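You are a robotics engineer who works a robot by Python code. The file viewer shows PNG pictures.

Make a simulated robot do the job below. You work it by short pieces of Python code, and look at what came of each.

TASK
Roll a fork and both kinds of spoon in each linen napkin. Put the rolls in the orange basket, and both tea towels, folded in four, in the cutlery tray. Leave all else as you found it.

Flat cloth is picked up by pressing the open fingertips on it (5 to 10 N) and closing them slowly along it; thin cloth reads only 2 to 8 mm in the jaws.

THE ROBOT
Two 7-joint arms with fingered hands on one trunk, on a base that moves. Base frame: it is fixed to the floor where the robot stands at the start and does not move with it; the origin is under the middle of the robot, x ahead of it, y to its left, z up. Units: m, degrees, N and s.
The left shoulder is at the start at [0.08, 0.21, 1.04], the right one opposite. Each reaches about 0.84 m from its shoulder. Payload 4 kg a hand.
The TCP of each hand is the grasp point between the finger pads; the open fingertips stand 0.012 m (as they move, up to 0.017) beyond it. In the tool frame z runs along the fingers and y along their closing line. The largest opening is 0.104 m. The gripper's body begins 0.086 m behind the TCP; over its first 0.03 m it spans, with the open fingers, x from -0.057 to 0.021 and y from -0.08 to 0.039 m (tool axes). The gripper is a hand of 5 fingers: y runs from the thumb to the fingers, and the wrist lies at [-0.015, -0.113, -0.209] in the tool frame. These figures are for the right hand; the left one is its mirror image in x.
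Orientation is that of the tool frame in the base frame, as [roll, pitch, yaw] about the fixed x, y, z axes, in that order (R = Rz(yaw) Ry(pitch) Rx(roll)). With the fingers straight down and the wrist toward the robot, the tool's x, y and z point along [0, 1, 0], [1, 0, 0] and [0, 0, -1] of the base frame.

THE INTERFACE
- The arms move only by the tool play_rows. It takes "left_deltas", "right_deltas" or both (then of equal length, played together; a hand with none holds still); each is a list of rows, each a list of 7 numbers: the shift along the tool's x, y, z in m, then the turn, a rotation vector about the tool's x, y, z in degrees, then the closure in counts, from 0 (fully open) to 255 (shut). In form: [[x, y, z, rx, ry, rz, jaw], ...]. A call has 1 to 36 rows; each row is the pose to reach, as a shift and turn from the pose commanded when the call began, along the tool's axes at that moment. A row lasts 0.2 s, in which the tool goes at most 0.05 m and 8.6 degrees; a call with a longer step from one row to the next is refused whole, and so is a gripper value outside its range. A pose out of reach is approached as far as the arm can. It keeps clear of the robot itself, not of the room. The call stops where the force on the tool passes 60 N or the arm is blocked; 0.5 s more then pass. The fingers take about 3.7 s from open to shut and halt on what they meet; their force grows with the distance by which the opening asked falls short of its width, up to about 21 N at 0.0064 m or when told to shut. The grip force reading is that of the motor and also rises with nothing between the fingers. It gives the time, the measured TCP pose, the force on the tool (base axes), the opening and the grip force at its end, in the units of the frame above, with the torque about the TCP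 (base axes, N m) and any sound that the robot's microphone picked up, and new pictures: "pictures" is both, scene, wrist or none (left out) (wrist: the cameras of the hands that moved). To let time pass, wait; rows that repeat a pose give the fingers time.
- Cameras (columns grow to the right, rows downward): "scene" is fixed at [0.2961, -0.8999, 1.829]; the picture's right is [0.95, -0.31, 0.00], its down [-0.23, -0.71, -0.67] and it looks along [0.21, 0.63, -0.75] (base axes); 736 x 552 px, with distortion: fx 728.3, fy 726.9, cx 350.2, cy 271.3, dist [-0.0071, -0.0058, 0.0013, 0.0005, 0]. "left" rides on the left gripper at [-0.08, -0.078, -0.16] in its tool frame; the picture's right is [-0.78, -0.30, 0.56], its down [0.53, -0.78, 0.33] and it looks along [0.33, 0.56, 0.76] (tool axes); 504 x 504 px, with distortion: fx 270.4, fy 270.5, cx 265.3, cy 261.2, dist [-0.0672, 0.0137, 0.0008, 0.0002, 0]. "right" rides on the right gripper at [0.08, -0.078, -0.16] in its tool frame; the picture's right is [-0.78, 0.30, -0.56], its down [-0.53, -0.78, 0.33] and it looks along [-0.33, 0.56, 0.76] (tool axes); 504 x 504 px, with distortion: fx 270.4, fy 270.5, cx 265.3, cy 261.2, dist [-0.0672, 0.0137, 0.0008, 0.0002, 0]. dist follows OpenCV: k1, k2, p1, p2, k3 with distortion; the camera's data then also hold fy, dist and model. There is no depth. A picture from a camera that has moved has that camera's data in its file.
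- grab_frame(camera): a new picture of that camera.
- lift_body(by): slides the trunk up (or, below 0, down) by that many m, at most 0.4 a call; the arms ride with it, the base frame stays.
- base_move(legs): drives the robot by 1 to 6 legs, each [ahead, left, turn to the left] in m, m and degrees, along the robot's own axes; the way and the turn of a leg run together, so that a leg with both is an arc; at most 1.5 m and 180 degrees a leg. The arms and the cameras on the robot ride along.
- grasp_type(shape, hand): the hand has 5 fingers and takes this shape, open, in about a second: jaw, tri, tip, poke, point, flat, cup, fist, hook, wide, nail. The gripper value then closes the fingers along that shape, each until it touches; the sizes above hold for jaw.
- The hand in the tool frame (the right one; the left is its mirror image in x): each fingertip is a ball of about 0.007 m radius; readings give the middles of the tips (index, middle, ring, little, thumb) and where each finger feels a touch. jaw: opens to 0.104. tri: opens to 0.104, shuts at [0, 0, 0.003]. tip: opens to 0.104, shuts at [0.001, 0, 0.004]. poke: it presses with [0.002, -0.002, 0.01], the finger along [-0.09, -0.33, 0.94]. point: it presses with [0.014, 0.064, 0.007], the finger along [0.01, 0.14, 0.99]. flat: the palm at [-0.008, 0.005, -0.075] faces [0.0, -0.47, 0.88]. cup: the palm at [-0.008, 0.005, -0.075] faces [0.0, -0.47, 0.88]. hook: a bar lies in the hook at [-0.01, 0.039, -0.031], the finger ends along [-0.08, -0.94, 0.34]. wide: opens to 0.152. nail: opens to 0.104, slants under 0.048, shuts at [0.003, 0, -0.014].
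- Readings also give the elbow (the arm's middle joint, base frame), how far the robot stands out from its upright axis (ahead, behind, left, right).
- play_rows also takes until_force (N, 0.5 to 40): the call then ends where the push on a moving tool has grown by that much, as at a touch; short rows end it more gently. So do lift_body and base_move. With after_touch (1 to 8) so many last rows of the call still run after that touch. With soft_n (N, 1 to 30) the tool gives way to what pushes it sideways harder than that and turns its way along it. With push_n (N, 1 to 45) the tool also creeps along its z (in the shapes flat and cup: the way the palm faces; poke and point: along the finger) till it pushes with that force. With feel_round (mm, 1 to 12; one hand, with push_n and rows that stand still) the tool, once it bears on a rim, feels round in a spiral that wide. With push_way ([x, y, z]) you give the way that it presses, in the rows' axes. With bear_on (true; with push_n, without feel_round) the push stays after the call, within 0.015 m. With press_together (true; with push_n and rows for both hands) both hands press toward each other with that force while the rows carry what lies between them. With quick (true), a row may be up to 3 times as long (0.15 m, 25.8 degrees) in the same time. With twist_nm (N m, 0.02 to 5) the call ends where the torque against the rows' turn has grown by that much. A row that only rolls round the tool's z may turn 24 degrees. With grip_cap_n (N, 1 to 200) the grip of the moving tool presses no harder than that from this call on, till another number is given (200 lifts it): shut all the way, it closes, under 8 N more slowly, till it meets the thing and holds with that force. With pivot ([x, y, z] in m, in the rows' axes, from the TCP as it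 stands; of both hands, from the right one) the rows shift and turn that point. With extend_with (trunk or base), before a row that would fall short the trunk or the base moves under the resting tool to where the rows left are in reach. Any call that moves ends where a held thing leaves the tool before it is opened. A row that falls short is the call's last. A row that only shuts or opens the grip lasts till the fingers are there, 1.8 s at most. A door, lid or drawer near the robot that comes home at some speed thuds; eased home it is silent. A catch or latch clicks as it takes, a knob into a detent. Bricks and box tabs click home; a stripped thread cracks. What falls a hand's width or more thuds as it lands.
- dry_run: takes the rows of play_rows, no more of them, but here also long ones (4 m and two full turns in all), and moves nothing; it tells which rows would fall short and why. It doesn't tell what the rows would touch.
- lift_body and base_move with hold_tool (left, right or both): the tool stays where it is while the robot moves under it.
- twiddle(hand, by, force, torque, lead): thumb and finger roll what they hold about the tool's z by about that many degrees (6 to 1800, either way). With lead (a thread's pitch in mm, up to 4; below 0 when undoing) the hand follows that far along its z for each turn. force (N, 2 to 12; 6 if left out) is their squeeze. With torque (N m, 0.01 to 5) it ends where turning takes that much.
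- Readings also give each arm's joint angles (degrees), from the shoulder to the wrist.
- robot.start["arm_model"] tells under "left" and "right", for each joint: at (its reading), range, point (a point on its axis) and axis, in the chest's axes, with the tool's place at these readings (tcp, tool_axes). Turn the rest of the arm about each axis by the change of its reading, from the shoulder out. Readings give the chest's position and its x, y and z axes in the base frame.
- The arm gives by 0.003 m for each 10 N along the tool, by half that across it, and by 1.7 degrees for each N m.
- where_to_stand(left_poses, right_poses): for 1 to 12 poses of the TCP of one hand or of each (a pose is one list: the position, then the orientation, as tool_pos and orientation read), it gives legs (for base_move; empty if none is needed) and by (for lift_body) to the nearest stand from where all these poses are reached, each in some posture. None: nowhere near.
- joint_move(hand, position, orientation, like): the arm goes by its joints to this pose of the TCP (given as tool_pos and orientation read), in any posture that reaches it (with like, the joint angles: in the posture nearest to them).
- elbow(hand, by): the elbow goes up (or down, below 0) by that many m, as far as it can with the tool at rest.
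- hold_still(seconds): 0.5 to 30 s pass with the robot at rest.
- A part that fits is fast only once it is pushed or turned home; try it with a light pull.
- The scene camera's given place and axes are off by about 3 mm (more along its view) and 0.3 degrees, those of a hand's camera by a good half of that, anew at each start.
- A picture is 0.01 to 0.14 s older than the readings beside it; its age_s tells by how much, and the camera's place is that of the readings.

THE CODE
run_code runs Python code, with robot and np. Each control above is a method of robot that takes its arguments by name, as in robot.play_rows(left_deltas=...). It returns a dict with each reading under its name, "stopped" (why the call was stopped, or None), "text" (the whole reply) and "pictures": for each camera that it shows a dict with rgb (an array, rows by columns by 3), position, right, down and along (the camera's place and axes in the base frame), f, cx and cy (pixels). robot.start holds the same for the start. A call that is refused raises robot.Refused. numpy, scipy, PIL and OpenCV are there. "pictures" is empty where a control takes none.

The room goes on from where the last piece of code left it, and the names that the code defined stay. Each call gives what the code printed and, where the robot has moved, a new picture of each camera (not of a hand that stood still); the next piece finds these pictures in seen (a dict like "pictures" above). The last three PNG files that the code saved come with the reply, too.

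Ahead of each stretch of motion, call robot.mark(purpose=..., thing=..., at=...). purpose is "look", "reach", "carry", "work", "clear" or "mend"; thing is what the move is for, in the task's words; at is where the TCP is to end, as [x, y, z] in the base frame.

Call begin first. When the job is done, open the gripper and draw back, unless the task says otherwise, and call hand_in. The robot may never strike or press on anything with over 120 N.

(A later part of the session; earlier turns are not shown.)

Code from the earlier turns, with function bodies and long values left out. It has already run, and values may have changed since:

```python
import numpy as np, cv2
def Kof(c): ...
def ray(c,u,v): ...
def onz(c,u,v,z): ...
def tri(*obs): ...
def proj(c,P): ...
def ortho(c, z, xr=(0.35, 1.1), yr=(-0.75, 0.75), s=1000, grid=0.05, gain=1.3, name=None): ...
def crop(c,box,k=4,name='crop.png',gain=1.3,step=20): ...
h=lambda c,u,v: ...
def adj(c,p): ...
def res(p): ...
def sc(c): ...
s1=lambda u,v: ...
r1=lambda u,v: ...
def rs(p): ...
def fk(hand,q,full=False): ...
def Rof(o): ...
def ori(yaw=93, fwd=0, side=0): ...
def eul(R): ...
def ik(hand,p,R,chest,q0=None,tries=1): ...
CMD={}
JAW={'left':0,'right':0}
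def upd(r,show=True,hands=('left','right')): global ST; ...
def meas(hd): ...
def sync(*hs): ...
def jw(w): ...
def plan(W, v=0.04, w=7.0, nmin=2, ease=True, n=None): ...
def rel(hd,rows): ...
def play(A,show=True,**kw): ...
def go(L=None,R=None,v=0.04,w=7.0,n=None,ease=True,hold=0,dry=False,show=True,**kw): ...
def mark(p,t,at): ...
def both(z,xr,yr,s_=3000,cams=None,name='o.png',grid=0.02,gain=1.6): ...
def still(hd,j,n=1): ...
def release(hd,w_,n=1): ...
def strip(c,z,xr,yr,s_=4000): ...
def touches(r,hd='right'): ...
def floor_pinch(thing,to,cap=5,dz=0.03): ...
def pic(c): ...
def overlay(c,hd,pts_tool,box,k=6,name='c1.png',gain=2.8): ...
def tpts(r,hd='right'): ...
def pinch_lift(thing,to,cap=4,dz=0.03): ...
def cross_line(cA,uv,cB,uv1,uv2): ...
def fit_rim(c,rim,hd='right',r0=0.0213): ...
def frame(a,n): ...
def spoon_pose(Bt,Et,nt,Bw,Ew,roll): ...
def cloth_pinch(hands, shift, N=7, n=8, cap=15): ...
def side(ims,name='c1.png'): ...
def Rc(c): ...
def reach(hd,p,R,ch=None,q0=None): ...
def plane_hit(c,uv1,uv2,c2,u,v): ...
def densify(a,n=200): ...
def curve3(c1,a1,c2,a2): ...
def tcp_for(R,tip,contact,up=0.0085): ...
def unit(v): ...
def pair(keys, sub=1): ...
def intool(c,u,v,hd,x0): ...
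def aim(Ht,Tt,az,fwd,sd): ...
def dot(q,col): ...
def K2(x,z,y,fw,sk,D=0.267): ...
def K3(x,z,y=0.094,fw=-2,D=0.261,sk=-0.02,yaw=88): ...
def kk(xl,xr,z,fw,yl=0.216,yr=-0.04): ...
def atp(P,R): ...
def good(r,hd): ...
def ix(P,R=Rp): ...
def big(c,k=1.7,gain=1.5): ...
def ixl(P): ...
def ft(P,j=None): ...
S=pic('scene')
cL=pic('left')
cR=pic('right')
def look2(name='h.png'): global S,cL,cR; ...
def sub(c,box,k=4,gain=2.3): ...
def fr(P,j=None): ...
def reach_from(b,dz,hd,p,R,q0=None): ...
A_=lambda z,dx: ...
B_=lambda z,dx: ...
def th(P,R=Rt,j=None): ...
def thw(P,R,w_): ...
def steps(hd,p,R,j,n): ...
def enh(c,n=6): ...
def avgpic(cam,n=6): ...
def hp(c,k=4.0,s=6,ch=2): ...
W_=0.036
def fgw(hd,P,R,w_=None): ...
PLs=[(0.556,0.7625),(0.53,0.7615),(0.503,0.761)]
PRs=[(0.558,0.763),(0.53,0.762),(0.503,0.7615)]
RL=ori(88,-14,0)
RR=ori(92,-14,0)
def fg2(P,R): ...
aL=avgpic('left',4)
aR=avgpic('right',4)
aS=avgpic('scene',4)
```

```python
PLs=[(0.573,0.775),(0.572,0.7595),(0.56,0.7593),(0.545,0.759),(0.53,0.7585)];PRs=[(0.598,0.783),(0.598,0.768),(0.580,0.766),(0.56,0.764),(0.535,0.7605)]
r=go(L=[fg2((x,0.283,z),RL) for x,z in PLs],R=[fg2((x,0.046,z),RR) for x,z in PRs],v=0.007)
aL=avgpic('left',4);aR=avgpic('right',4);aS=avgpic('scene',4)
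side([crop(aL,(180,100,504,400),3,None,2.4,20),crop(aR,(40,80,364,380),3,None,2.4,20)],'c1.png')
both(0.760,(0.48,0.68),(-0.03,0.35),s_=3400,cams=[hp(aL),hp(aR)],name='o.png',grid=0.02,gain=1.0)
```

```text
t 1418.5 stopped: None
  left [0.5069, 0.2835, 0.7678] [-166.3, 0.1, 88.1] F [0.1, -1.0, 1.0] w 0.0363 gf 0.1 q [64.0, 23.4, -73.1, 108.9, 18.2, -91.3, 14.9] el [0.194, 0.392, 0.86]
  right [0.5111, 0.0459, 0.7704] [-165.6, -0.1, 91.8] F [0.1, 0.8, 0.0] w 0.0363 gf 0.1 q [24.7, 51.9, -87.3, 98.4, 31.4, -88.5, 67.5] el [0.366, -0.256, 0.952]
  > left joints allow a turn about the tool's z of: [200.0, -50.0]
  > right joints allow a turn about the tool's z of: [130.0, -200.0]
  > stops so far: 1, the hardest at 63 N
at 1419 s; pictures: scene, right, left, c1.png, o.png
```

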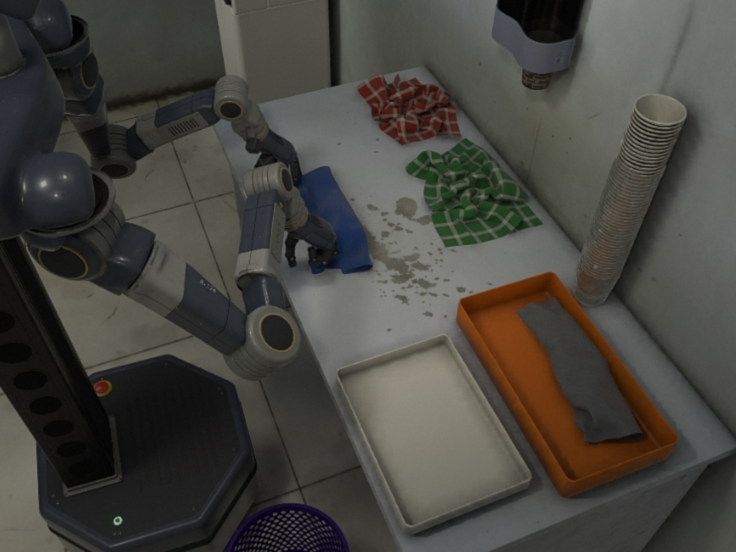

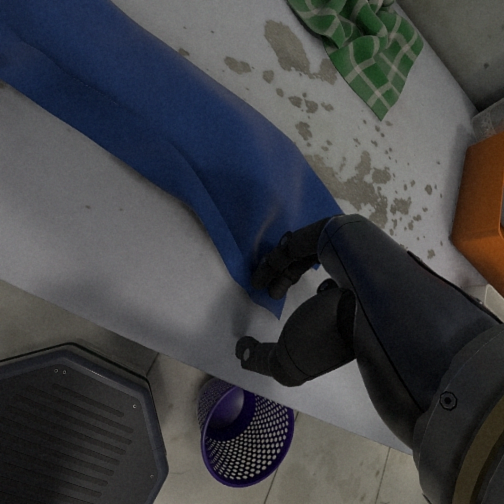

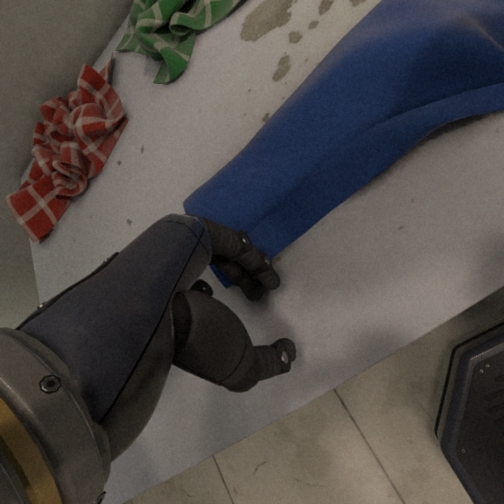

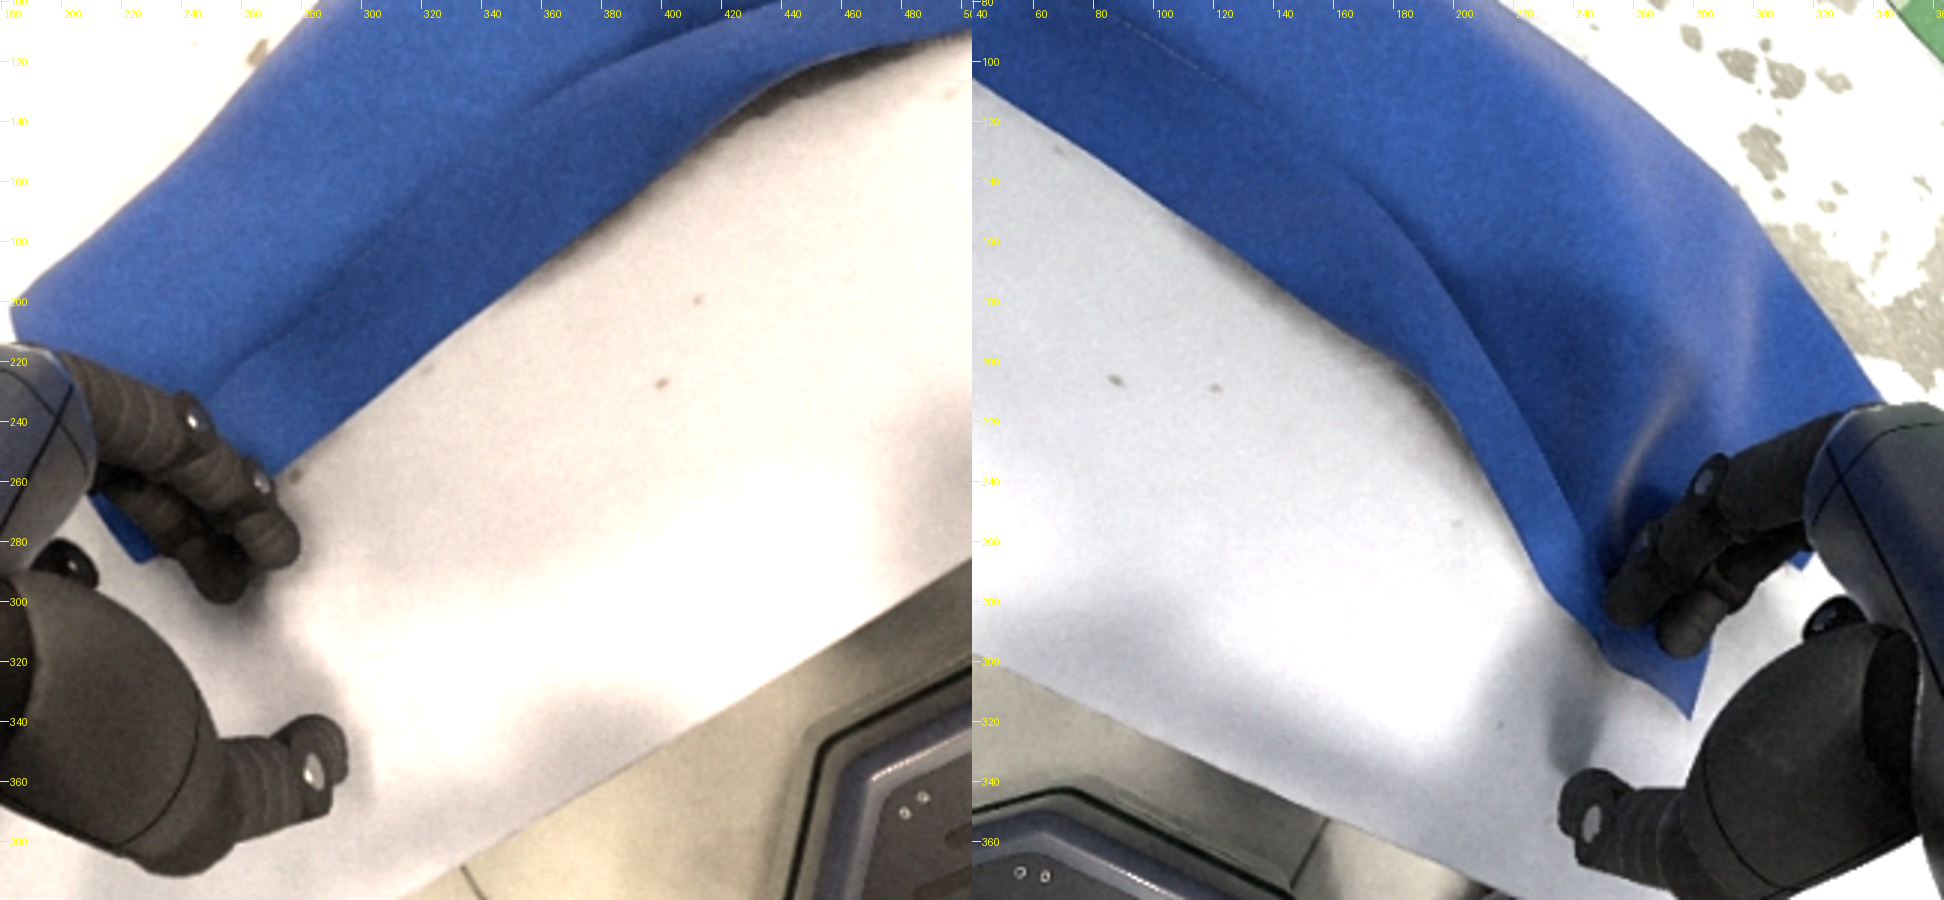

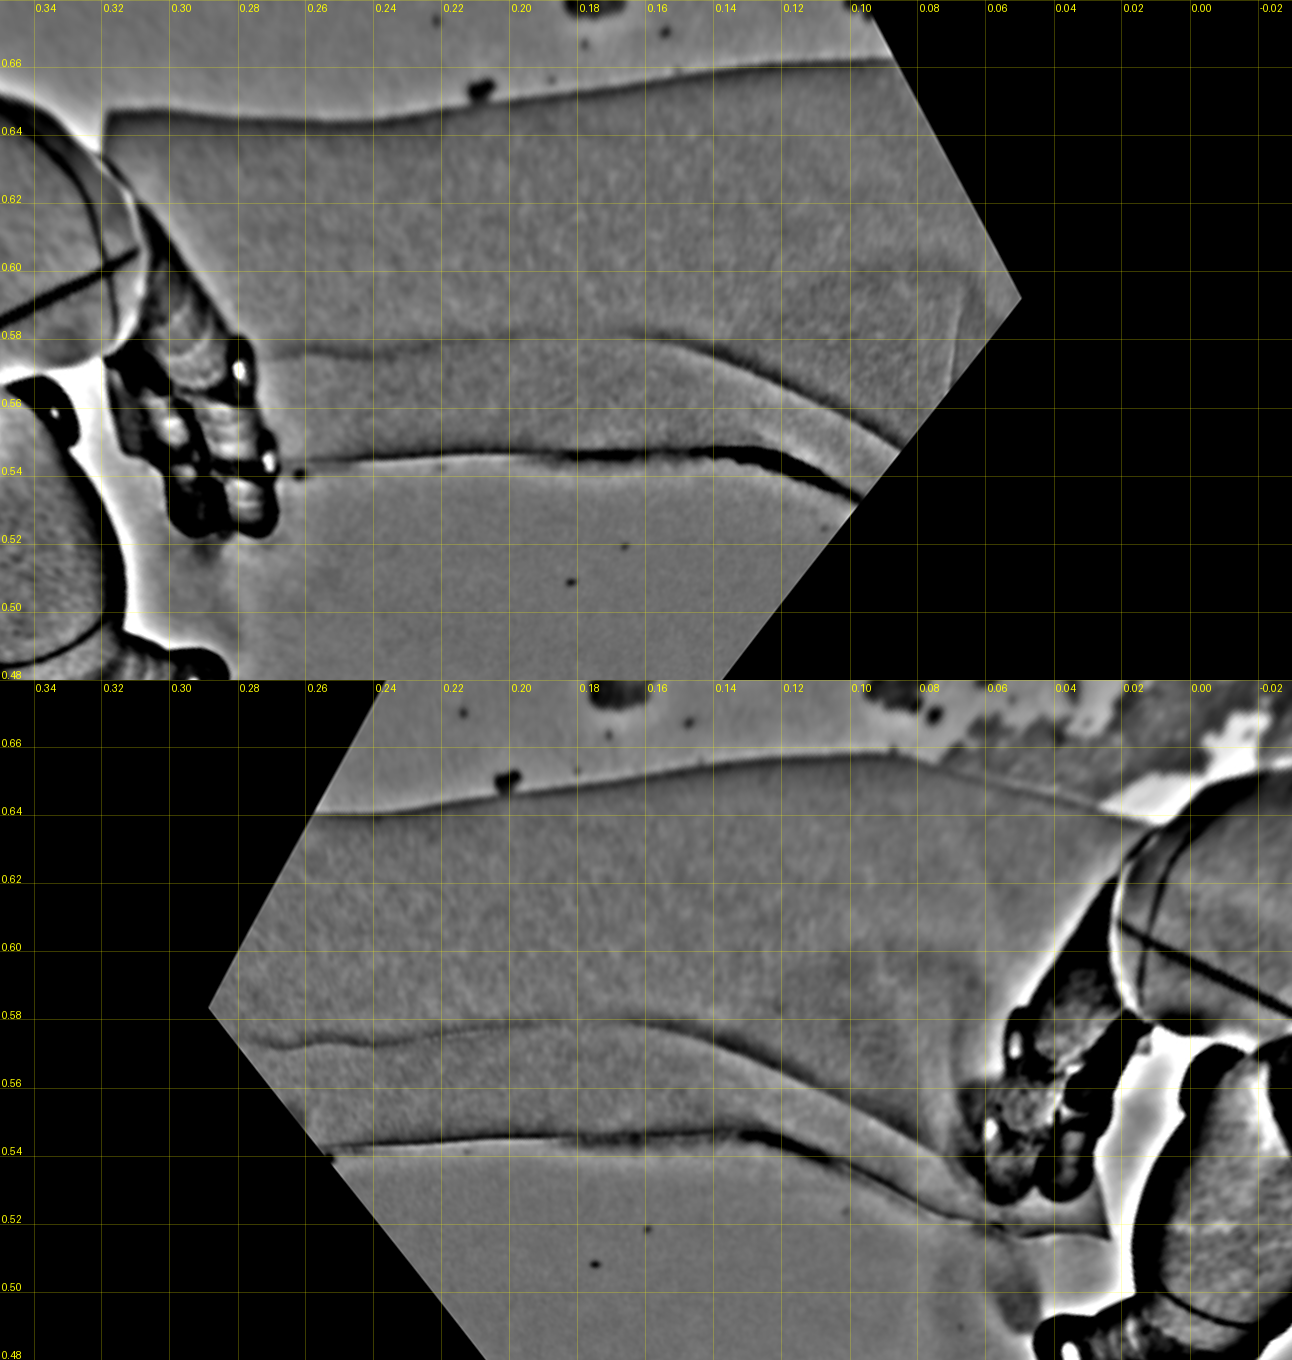

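```python
RR2=ori(105,-14,0)
pL,_=CMD['left']
Lw=[(pL+[0.005,0.02,0.03],RL,None),((0.53,0.39,0.815),ori(80,-6),None),((0.55,0.47,0.82),ori(75,0),None),((0.56,0.53,0.82),ori(72,0),None)]
Rw=[fg2((0.535,0.062,0.763),RR),fg2((0.537,0.14,0.7635),ori(100,-14)),fg2((0.536,0.22,0.763),RR2),fg2((0.534,0.30,0.762),ori(110,-14))]
r=go(L=Lw,R=Rw,v=0.014,dry=True)
```

```text
23 rows; every row is in reach
left fingertips at the last pose, as now bent (base frame): [[0.581, 0.514, 0.816], [0.587, 0.531, 0.816], [0.561, 0.556, 0.876], [0.564, 0.567, 0.882], [0.536, 0.538, 0.817]]
right fingertips at the last pose, as now bent (base frame): [[0.53, 0.309, 0.762], [0.537, 0.292, 0.761], [0.527, 0.271, 0.826], [0.53, 0.261, 0.834], [0.488, 0.284, 0.775]]
at 1419 s; pictures: scene
```

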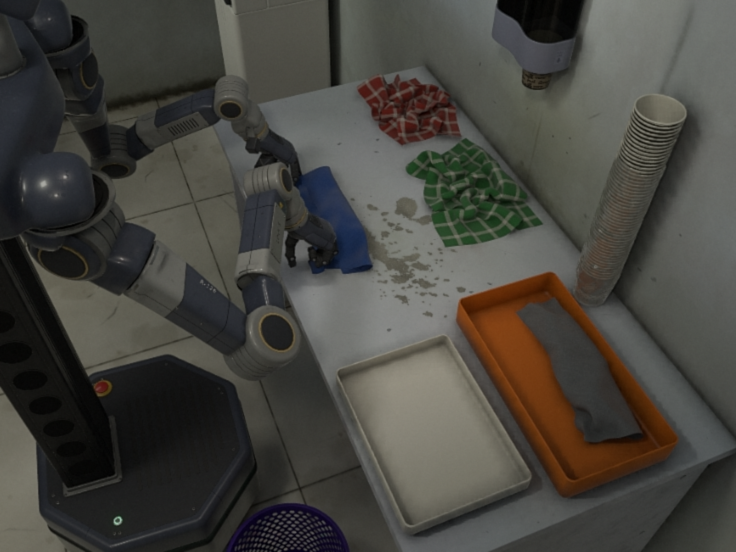

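```python
mark('work','roll',[0.512,0.29,0.772])
r=go(L=Lw[:2],R=Rw[:2],v=0.014)
aR=avgpic('right',4);aS=avgpic('scene',4)
side([big(aR,1.8,2.0),crop(aS,(270,150,400,290),6,None,2.2,10)],'c1.png')
both(0.760,(0.48,0.68),(-0.03,0.35),s_=3400,cams=[hp(aR)],name='o.png',grid=0.02,gain=1.0)
```

```text
t 1421.8 stopped: None
  left [0.5301, 0.3906, 0.8148] [-173.8, 0.0, 80.3] F [-1.2, -0.8, 0.4] w 0.0363 gf 0.2 q [74.4, 32.5, -62.3, 106.1, 37.3, -87.7, -8.1] el [0.185, 0.433, 0.879]
  right [0.5144, 0.1367, 0.7736] [-165.7, -0.3, 99.7] F [-0.9, -0.8, -0.5] w 0.0363 gf 0.1 q [5.8, 56.4, -81.9, 86.6, 34.9, -85.6, 67.1] el [0.406, -0.184, 0.969]
  > left joints allow a turn about the tool's z of: [180.0, -80.0]
  > right joints allow a turn about the tool's z of: [110.0, -140.0]
  > stops so far: 1, the hardest at 63 N
at 1422 s; pictures: scene, right, left, c1.png, o.png
```

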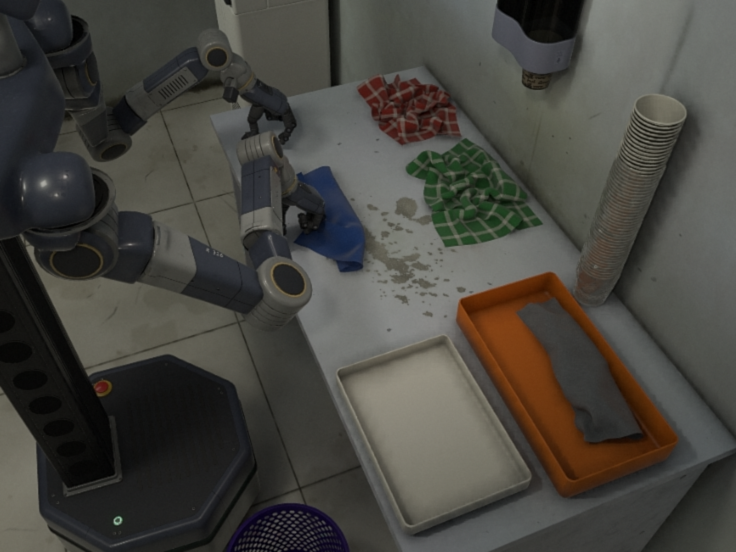

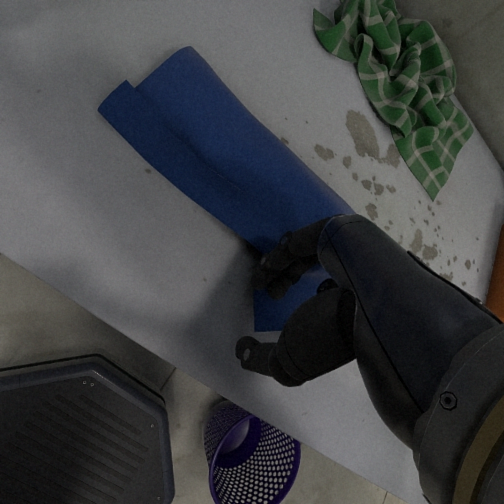

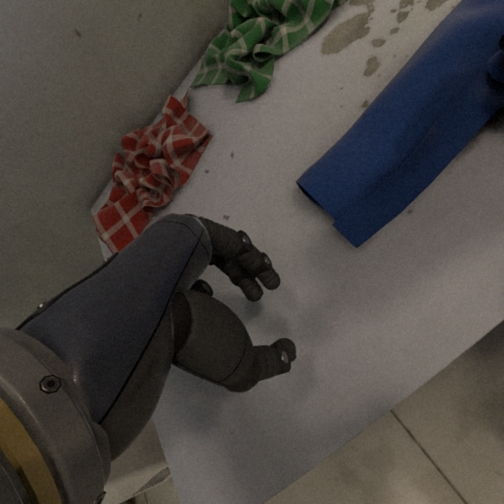

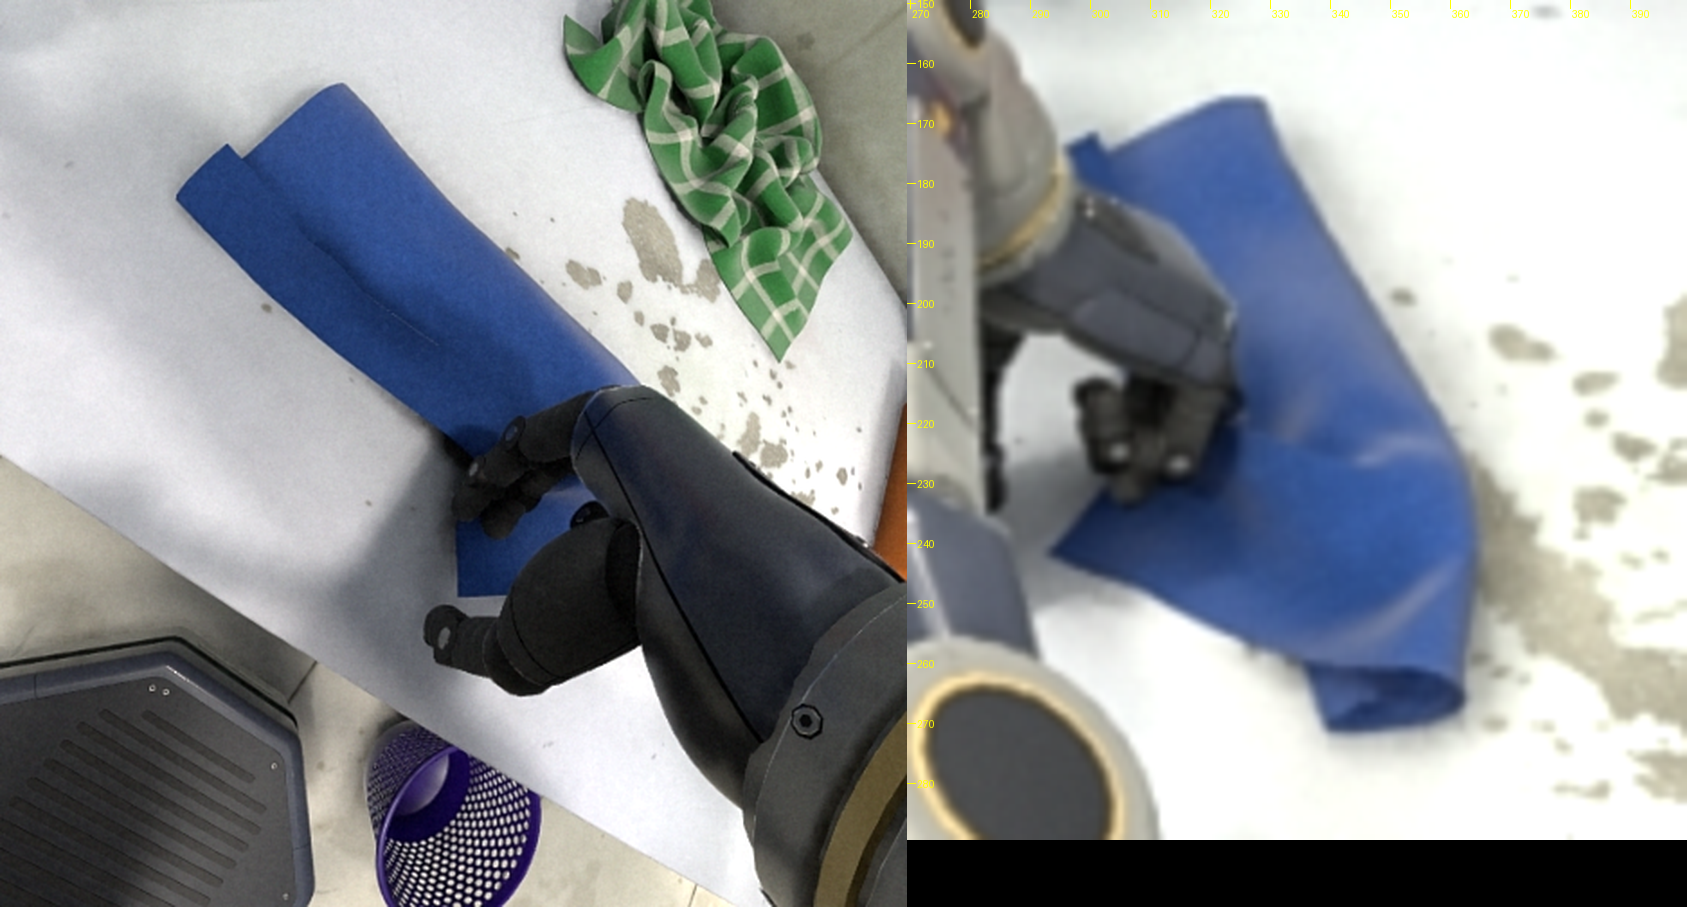

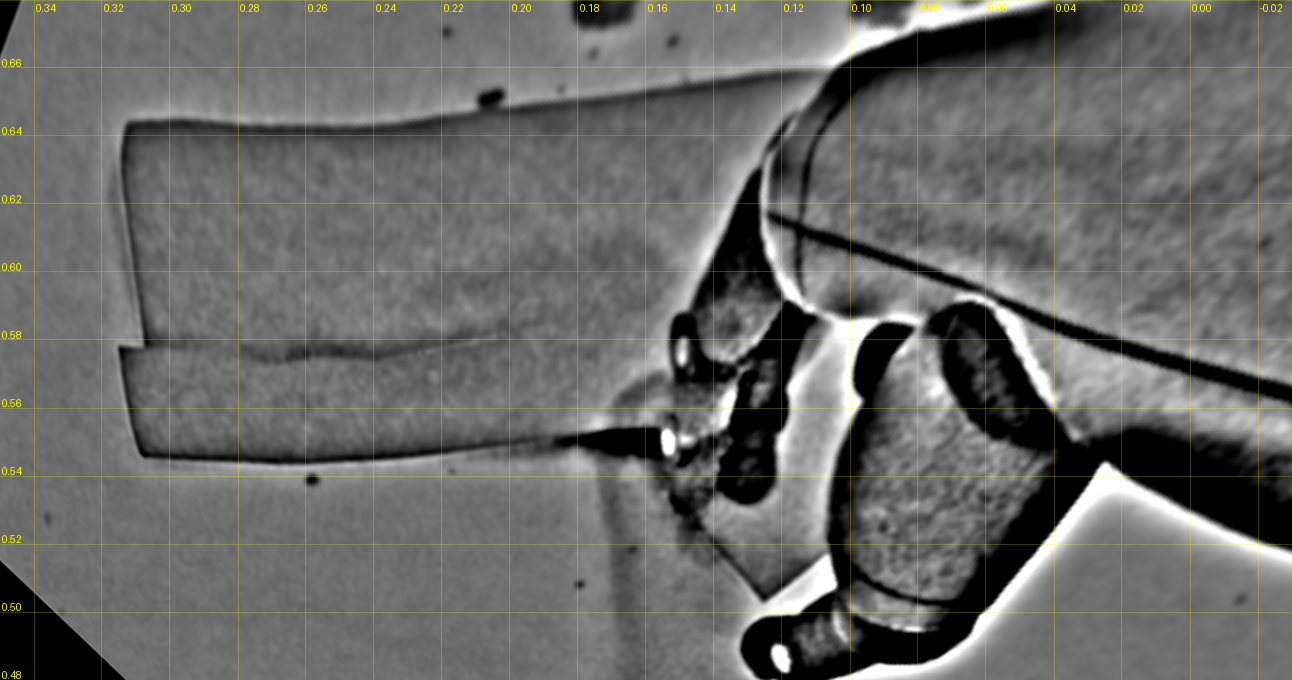

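```python
mark('mend','roll',[0.505,0.035,0.768])
R0=ori(100,-14)
r=go(R=[fg2((0.534,0.138,0.7595),R0)],v=0.006,show=False)
pw=R0.inv().apply([0,0,-1]).tolist()
r=play(still('right',JAW['right'],2),push_n=4,push_way=pw)
p,R=CMD['right']
path=[(-0.002,-0.012),(-0.004,-0.025),(-0.005,-0.038),(-0.006,-0.05),(-0.006,-0.062),(-0.005,-0.074),(-0.004,-0.085),(-0.003,-0.094)]
r=play({'right':[(p+[a,b,0],R,JAW['right']) for a,b in path]},push_n=4,push_way=pw)
aR=avgpic('right',4);aS=avgpic('scene',4);aL=avgpic('left',4)
side([big(aR,1.8,2.0),crop(aS,(270,150,400,290),6,None,2.2,10)],'c1.png')
both(0.760,(0.48,0.68),(-0.03,0.35),s_=3400,cams=[hp(aR),hp(aL)],name='o.png',grid=0.02,gain=1.0)
```

```text
t 1423.9 stopped: None
  right [0.511, 0.1351, 0.7676] [-165.8, -0.3, 99.7] F [-0.2, 0.8, 2.7] w 0.0363 gf 0.1 q [6.4, 55.4, -82.7, 87.0, 33.9, -85.1, 67.4] el [0.402, -0.186, 0.965]
  > left_mean force: [-1.54, -0.59, 0.02]
  > right_mean force: [0.24, 0.39, 1.51]
  > right_touch: [[0.0052, 0.0249, 0.0122], -, -, -, -]
  > right joints allow a turn about the tool's z of: [110.0, -150.0]
  > stops so far: 1, the hardest at 63 N
t 1426.0 stopped: None
  right [0.5084, 0.041, 0.7679] [-165.8, -0.1, 99.7] F [-0.2, -0.2, 2.2] w 0.0361 gf 0.0 q [27.9, 51.4, -88.5, 99.6, 32.4, -85.1, 58.6] el [0.358, -0.266, 0.95]
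  > right_touch: [[0.0046, 0.0275, 0.0115], -, -, -, -]
  > right joints allow a turn about the tool's z of: [130.0, -200.0]
  > stops so far: 1, the hardest at 63 N
at 1427 s; pictures: scene, right, c1.png, o.png
```

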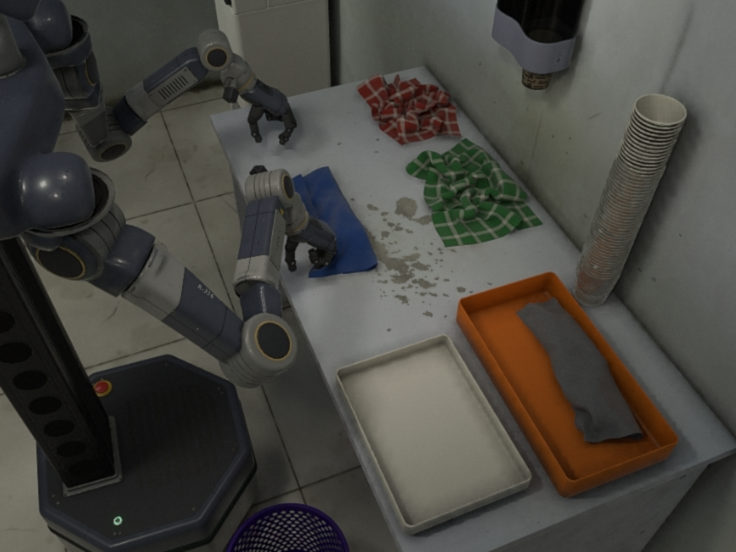

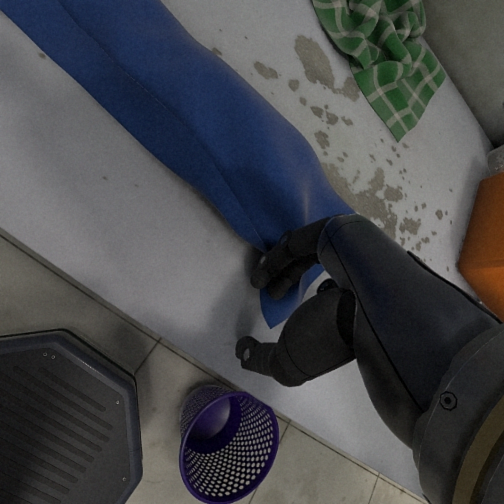

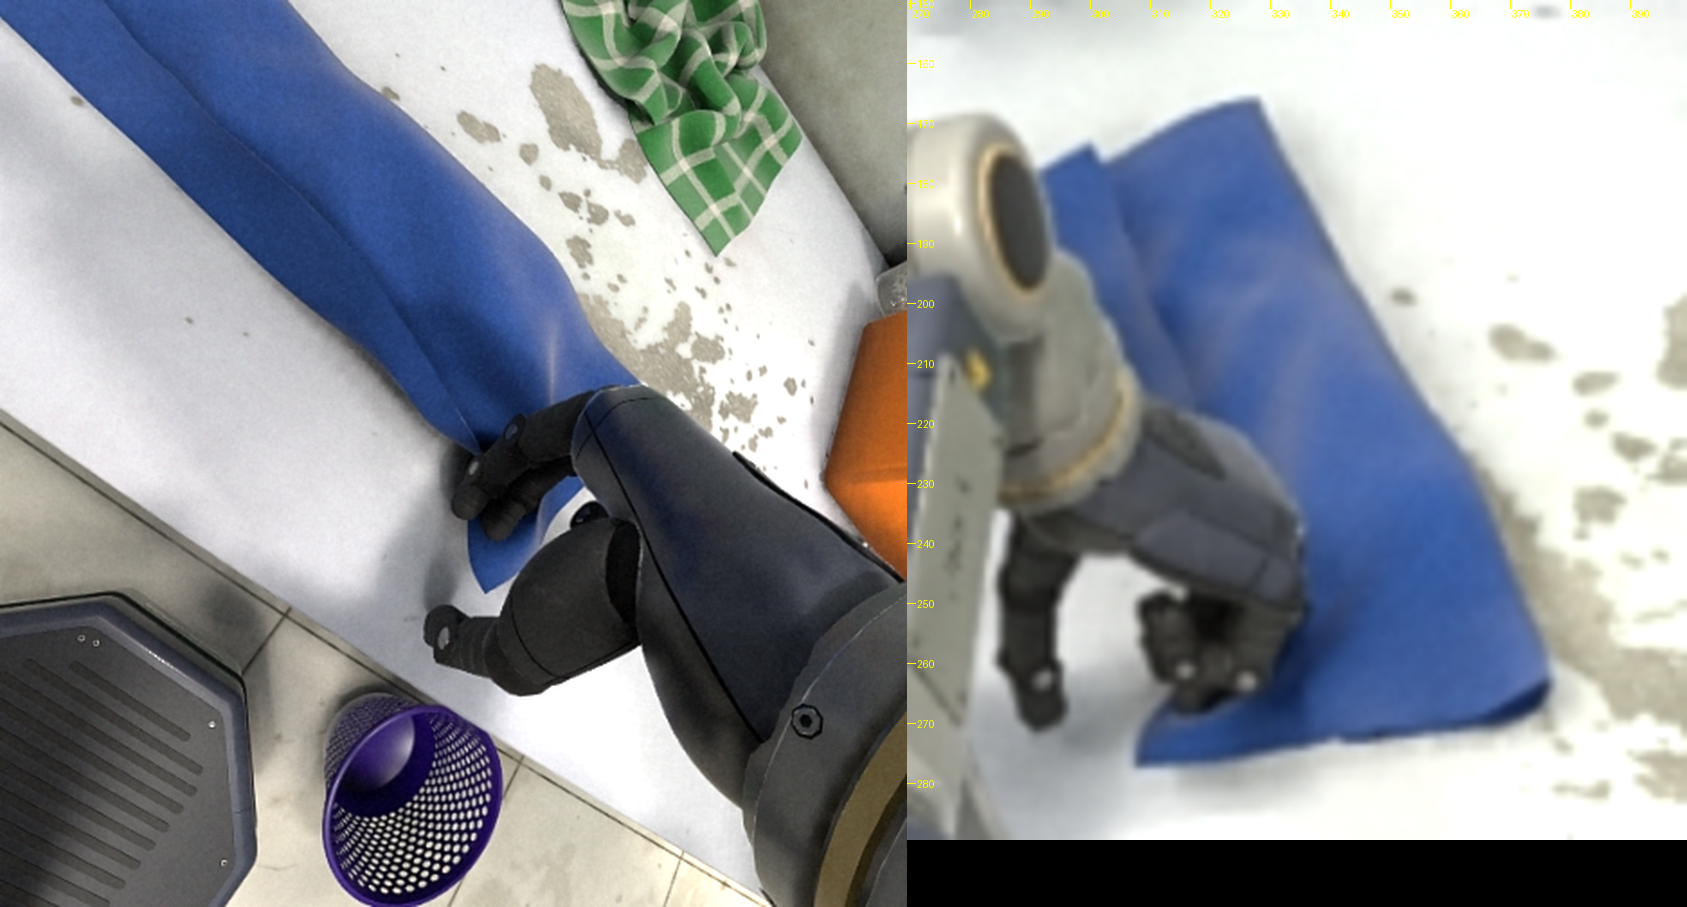

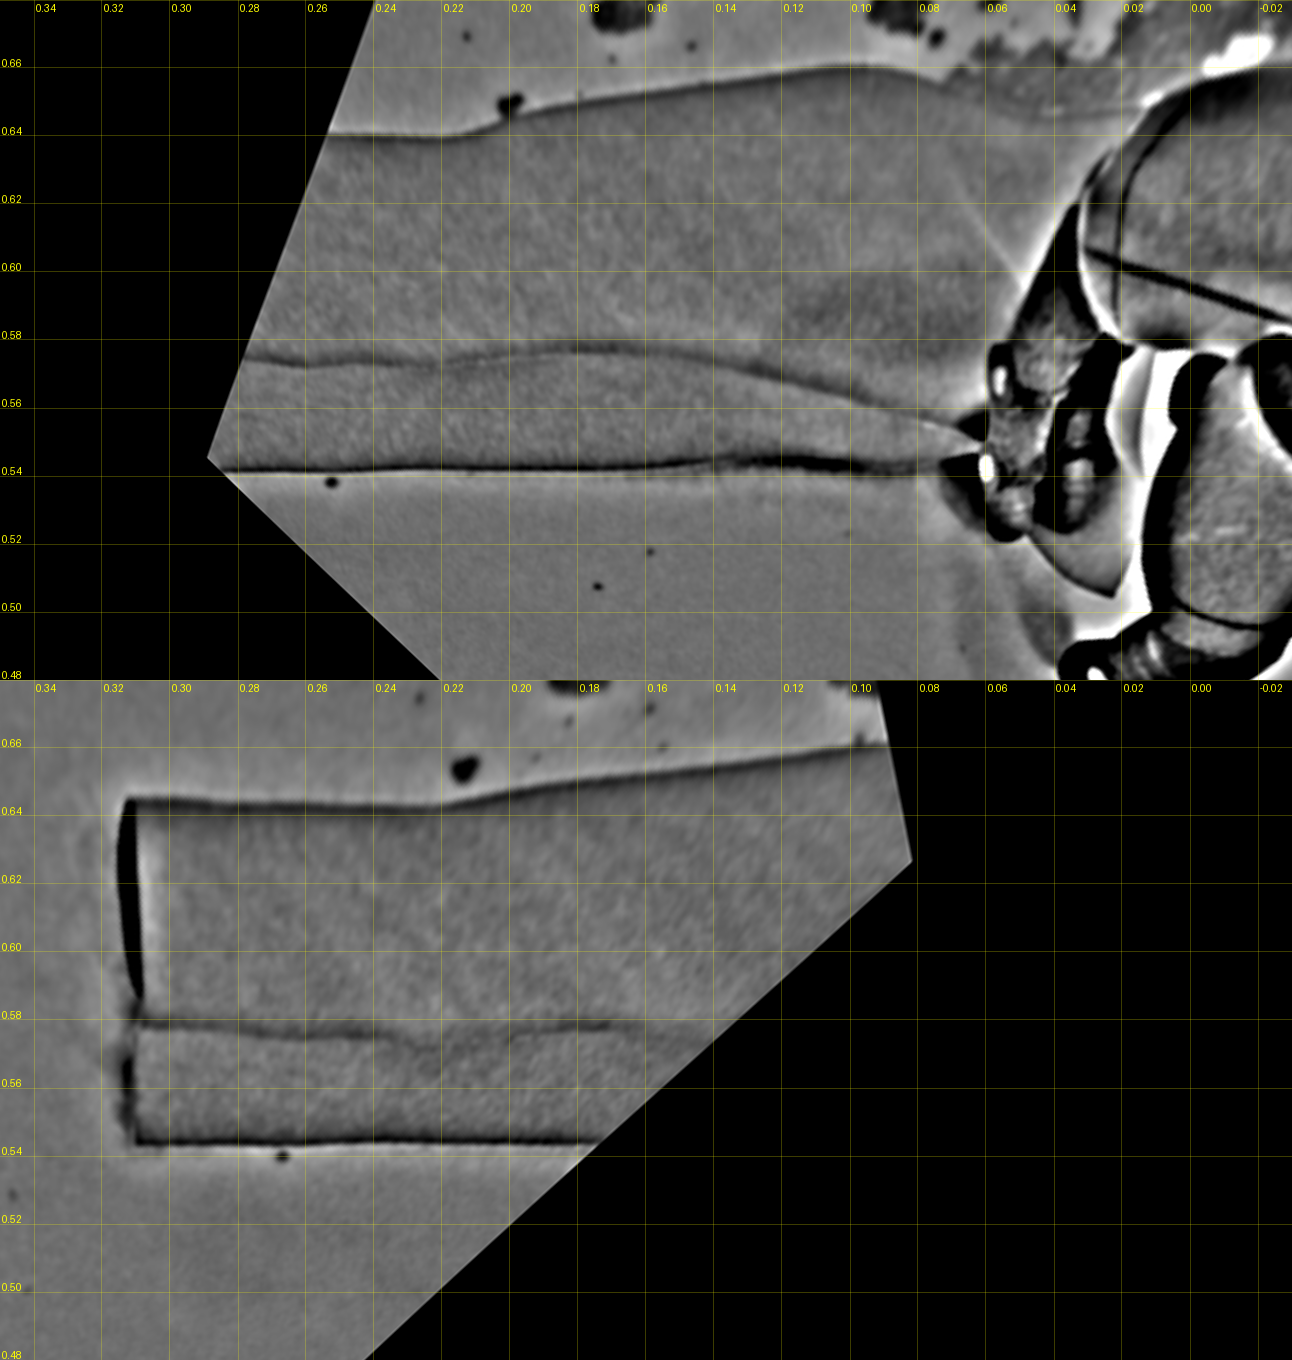

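```python
mark('reach','roll',[0.606,0.027,0.766])
RL=ori(90,0.5);RR=ori(90,0.5)
pR,R_=CMD['right']
r=go(L=[((0.57,0.35,0.82),ori(85,-3),jw(0.045)),((0.617,0.293,0.80),RL,jw(0.05))],R=[(pR+[0.01,0,0.025],R_,None),((0.607,0.027,0.80),RR,jw(0.056))],v=0.02);sync()
aR=avgpic('right',4);aS=avgpic('scene',4);aL=avgpic('left',4)
side([big(aL,1.8,2.0),big(aR,1.8,2.0)],'c1.png')
both(0.758,(0.48,0.68),(-0.03,0.35),s_=3400,cams=[hp(aL),hp(aR),hp(aS,s=4)],name='o.png',grid=0.02,gain=1.0)
```

```text
t 1429.0 stopped: None
  left [0.6166, 0.2925, 0.7996] [179.6, 0.1, 89.8] F [-0.8, 0.8, 1.6] w 0.0488 gf 0.1 q [50.6, 33.8, -63.1, 98.2, 19.4, -76.2, 19.9] el [0.248, 0.416, 0.883]
  right [0.6063, 0.0264, 0.799] [179.8, 0.0, 90.3] F [-1.3, 0.3, -0.6] w 0.0546 gf 0.1 q [25.6, 54.9, -84.3, 93.2, 21.5, -79.6, 64.6] el [0.372, -0.263, 0.963]
  > left joints allow a turn about the tool's z of: [180.0, -80.0]
  > right joints allow a turn about the tool's z of: [140.0, -190.0]
  > stops so far: 1, the hardest at 63 N
at 1429 s; pictures: scene, right, left, c1.png
```

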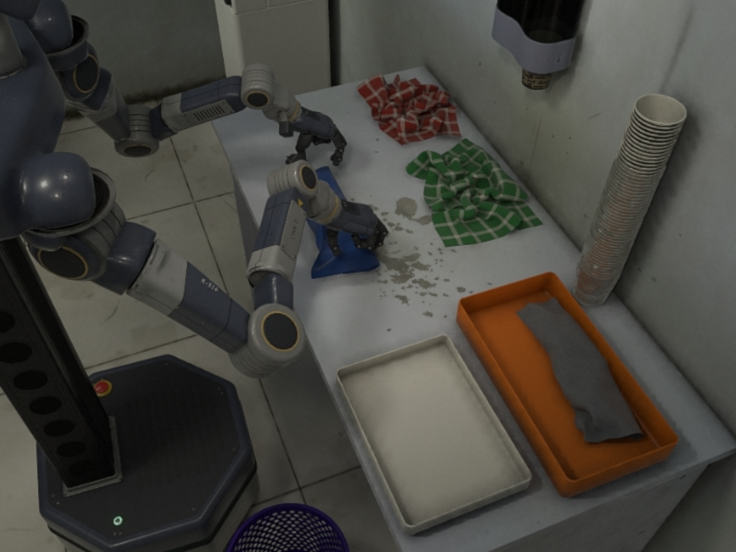

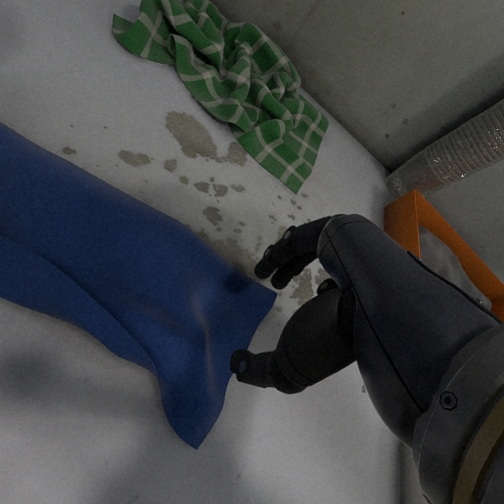

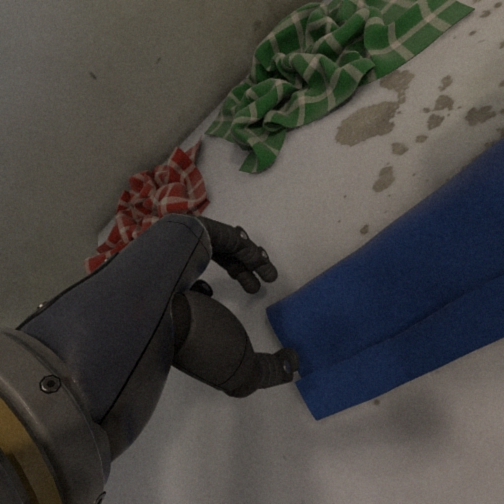

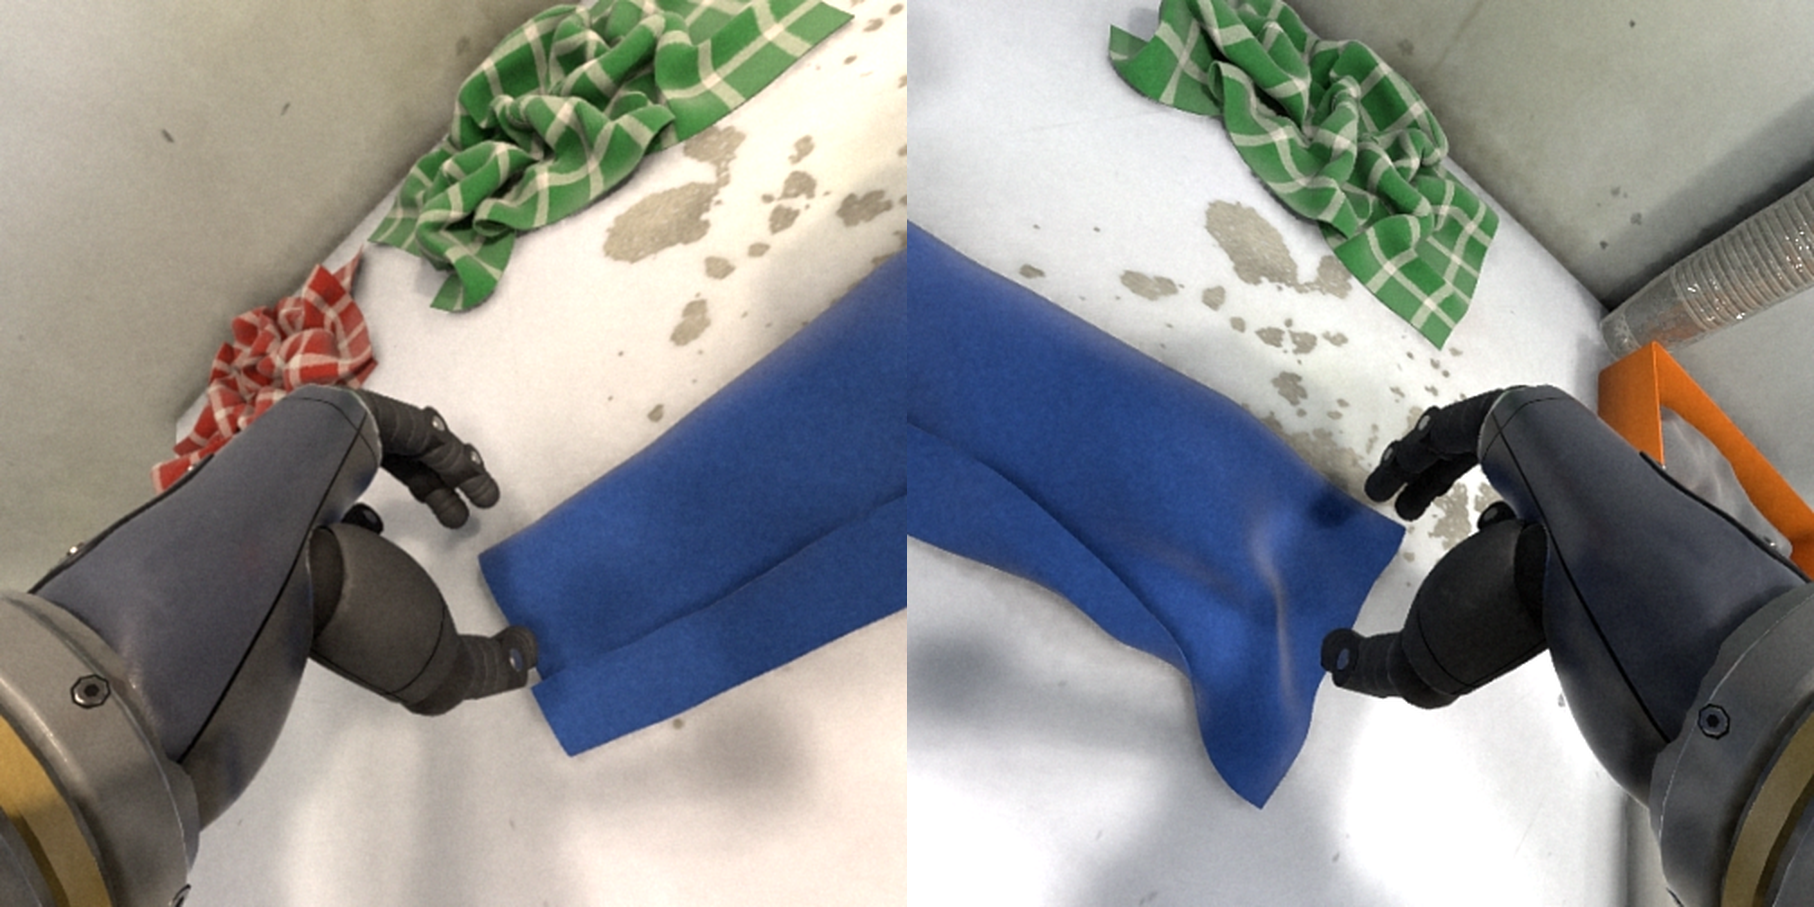

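```python
look2()
from PIL import Image
Image.fromarray(S['rgb']).resize((1472,1104),Image.LANCZOS).save('s.png')
side([big(cL,1.8,1.0),big(cR,1.8,1.0)],'h.png')
print(CMD, JAW)
```

```text
{'left': (array([0.6166, 0.2925, 0.7996]), Rotation.from_matrix(array([[ 0.00349065,  0.99996958,  0.00697513],
                            [ 0.99999238, -0.00347838, -0.00176964],
                            [-0.00174533,  0.00698125, -0.99997411]]))), 'right': (array([0.6063, 0.0264, 0.799 ]), Rotation.from_matrix(array([[-5.23596383e-03,  9.99980200e-01,  3.49060357e-03],
                            [ 9.99986292e-01,  5.23593193e-03,  1.82769246e-05],
                            [ 4.33680869e-19,  3.49065142e-03, -9.99993908e-01]])))} {'left': 132, 'right': 118}
at 1429 s; pictures: s.png, h.png
```

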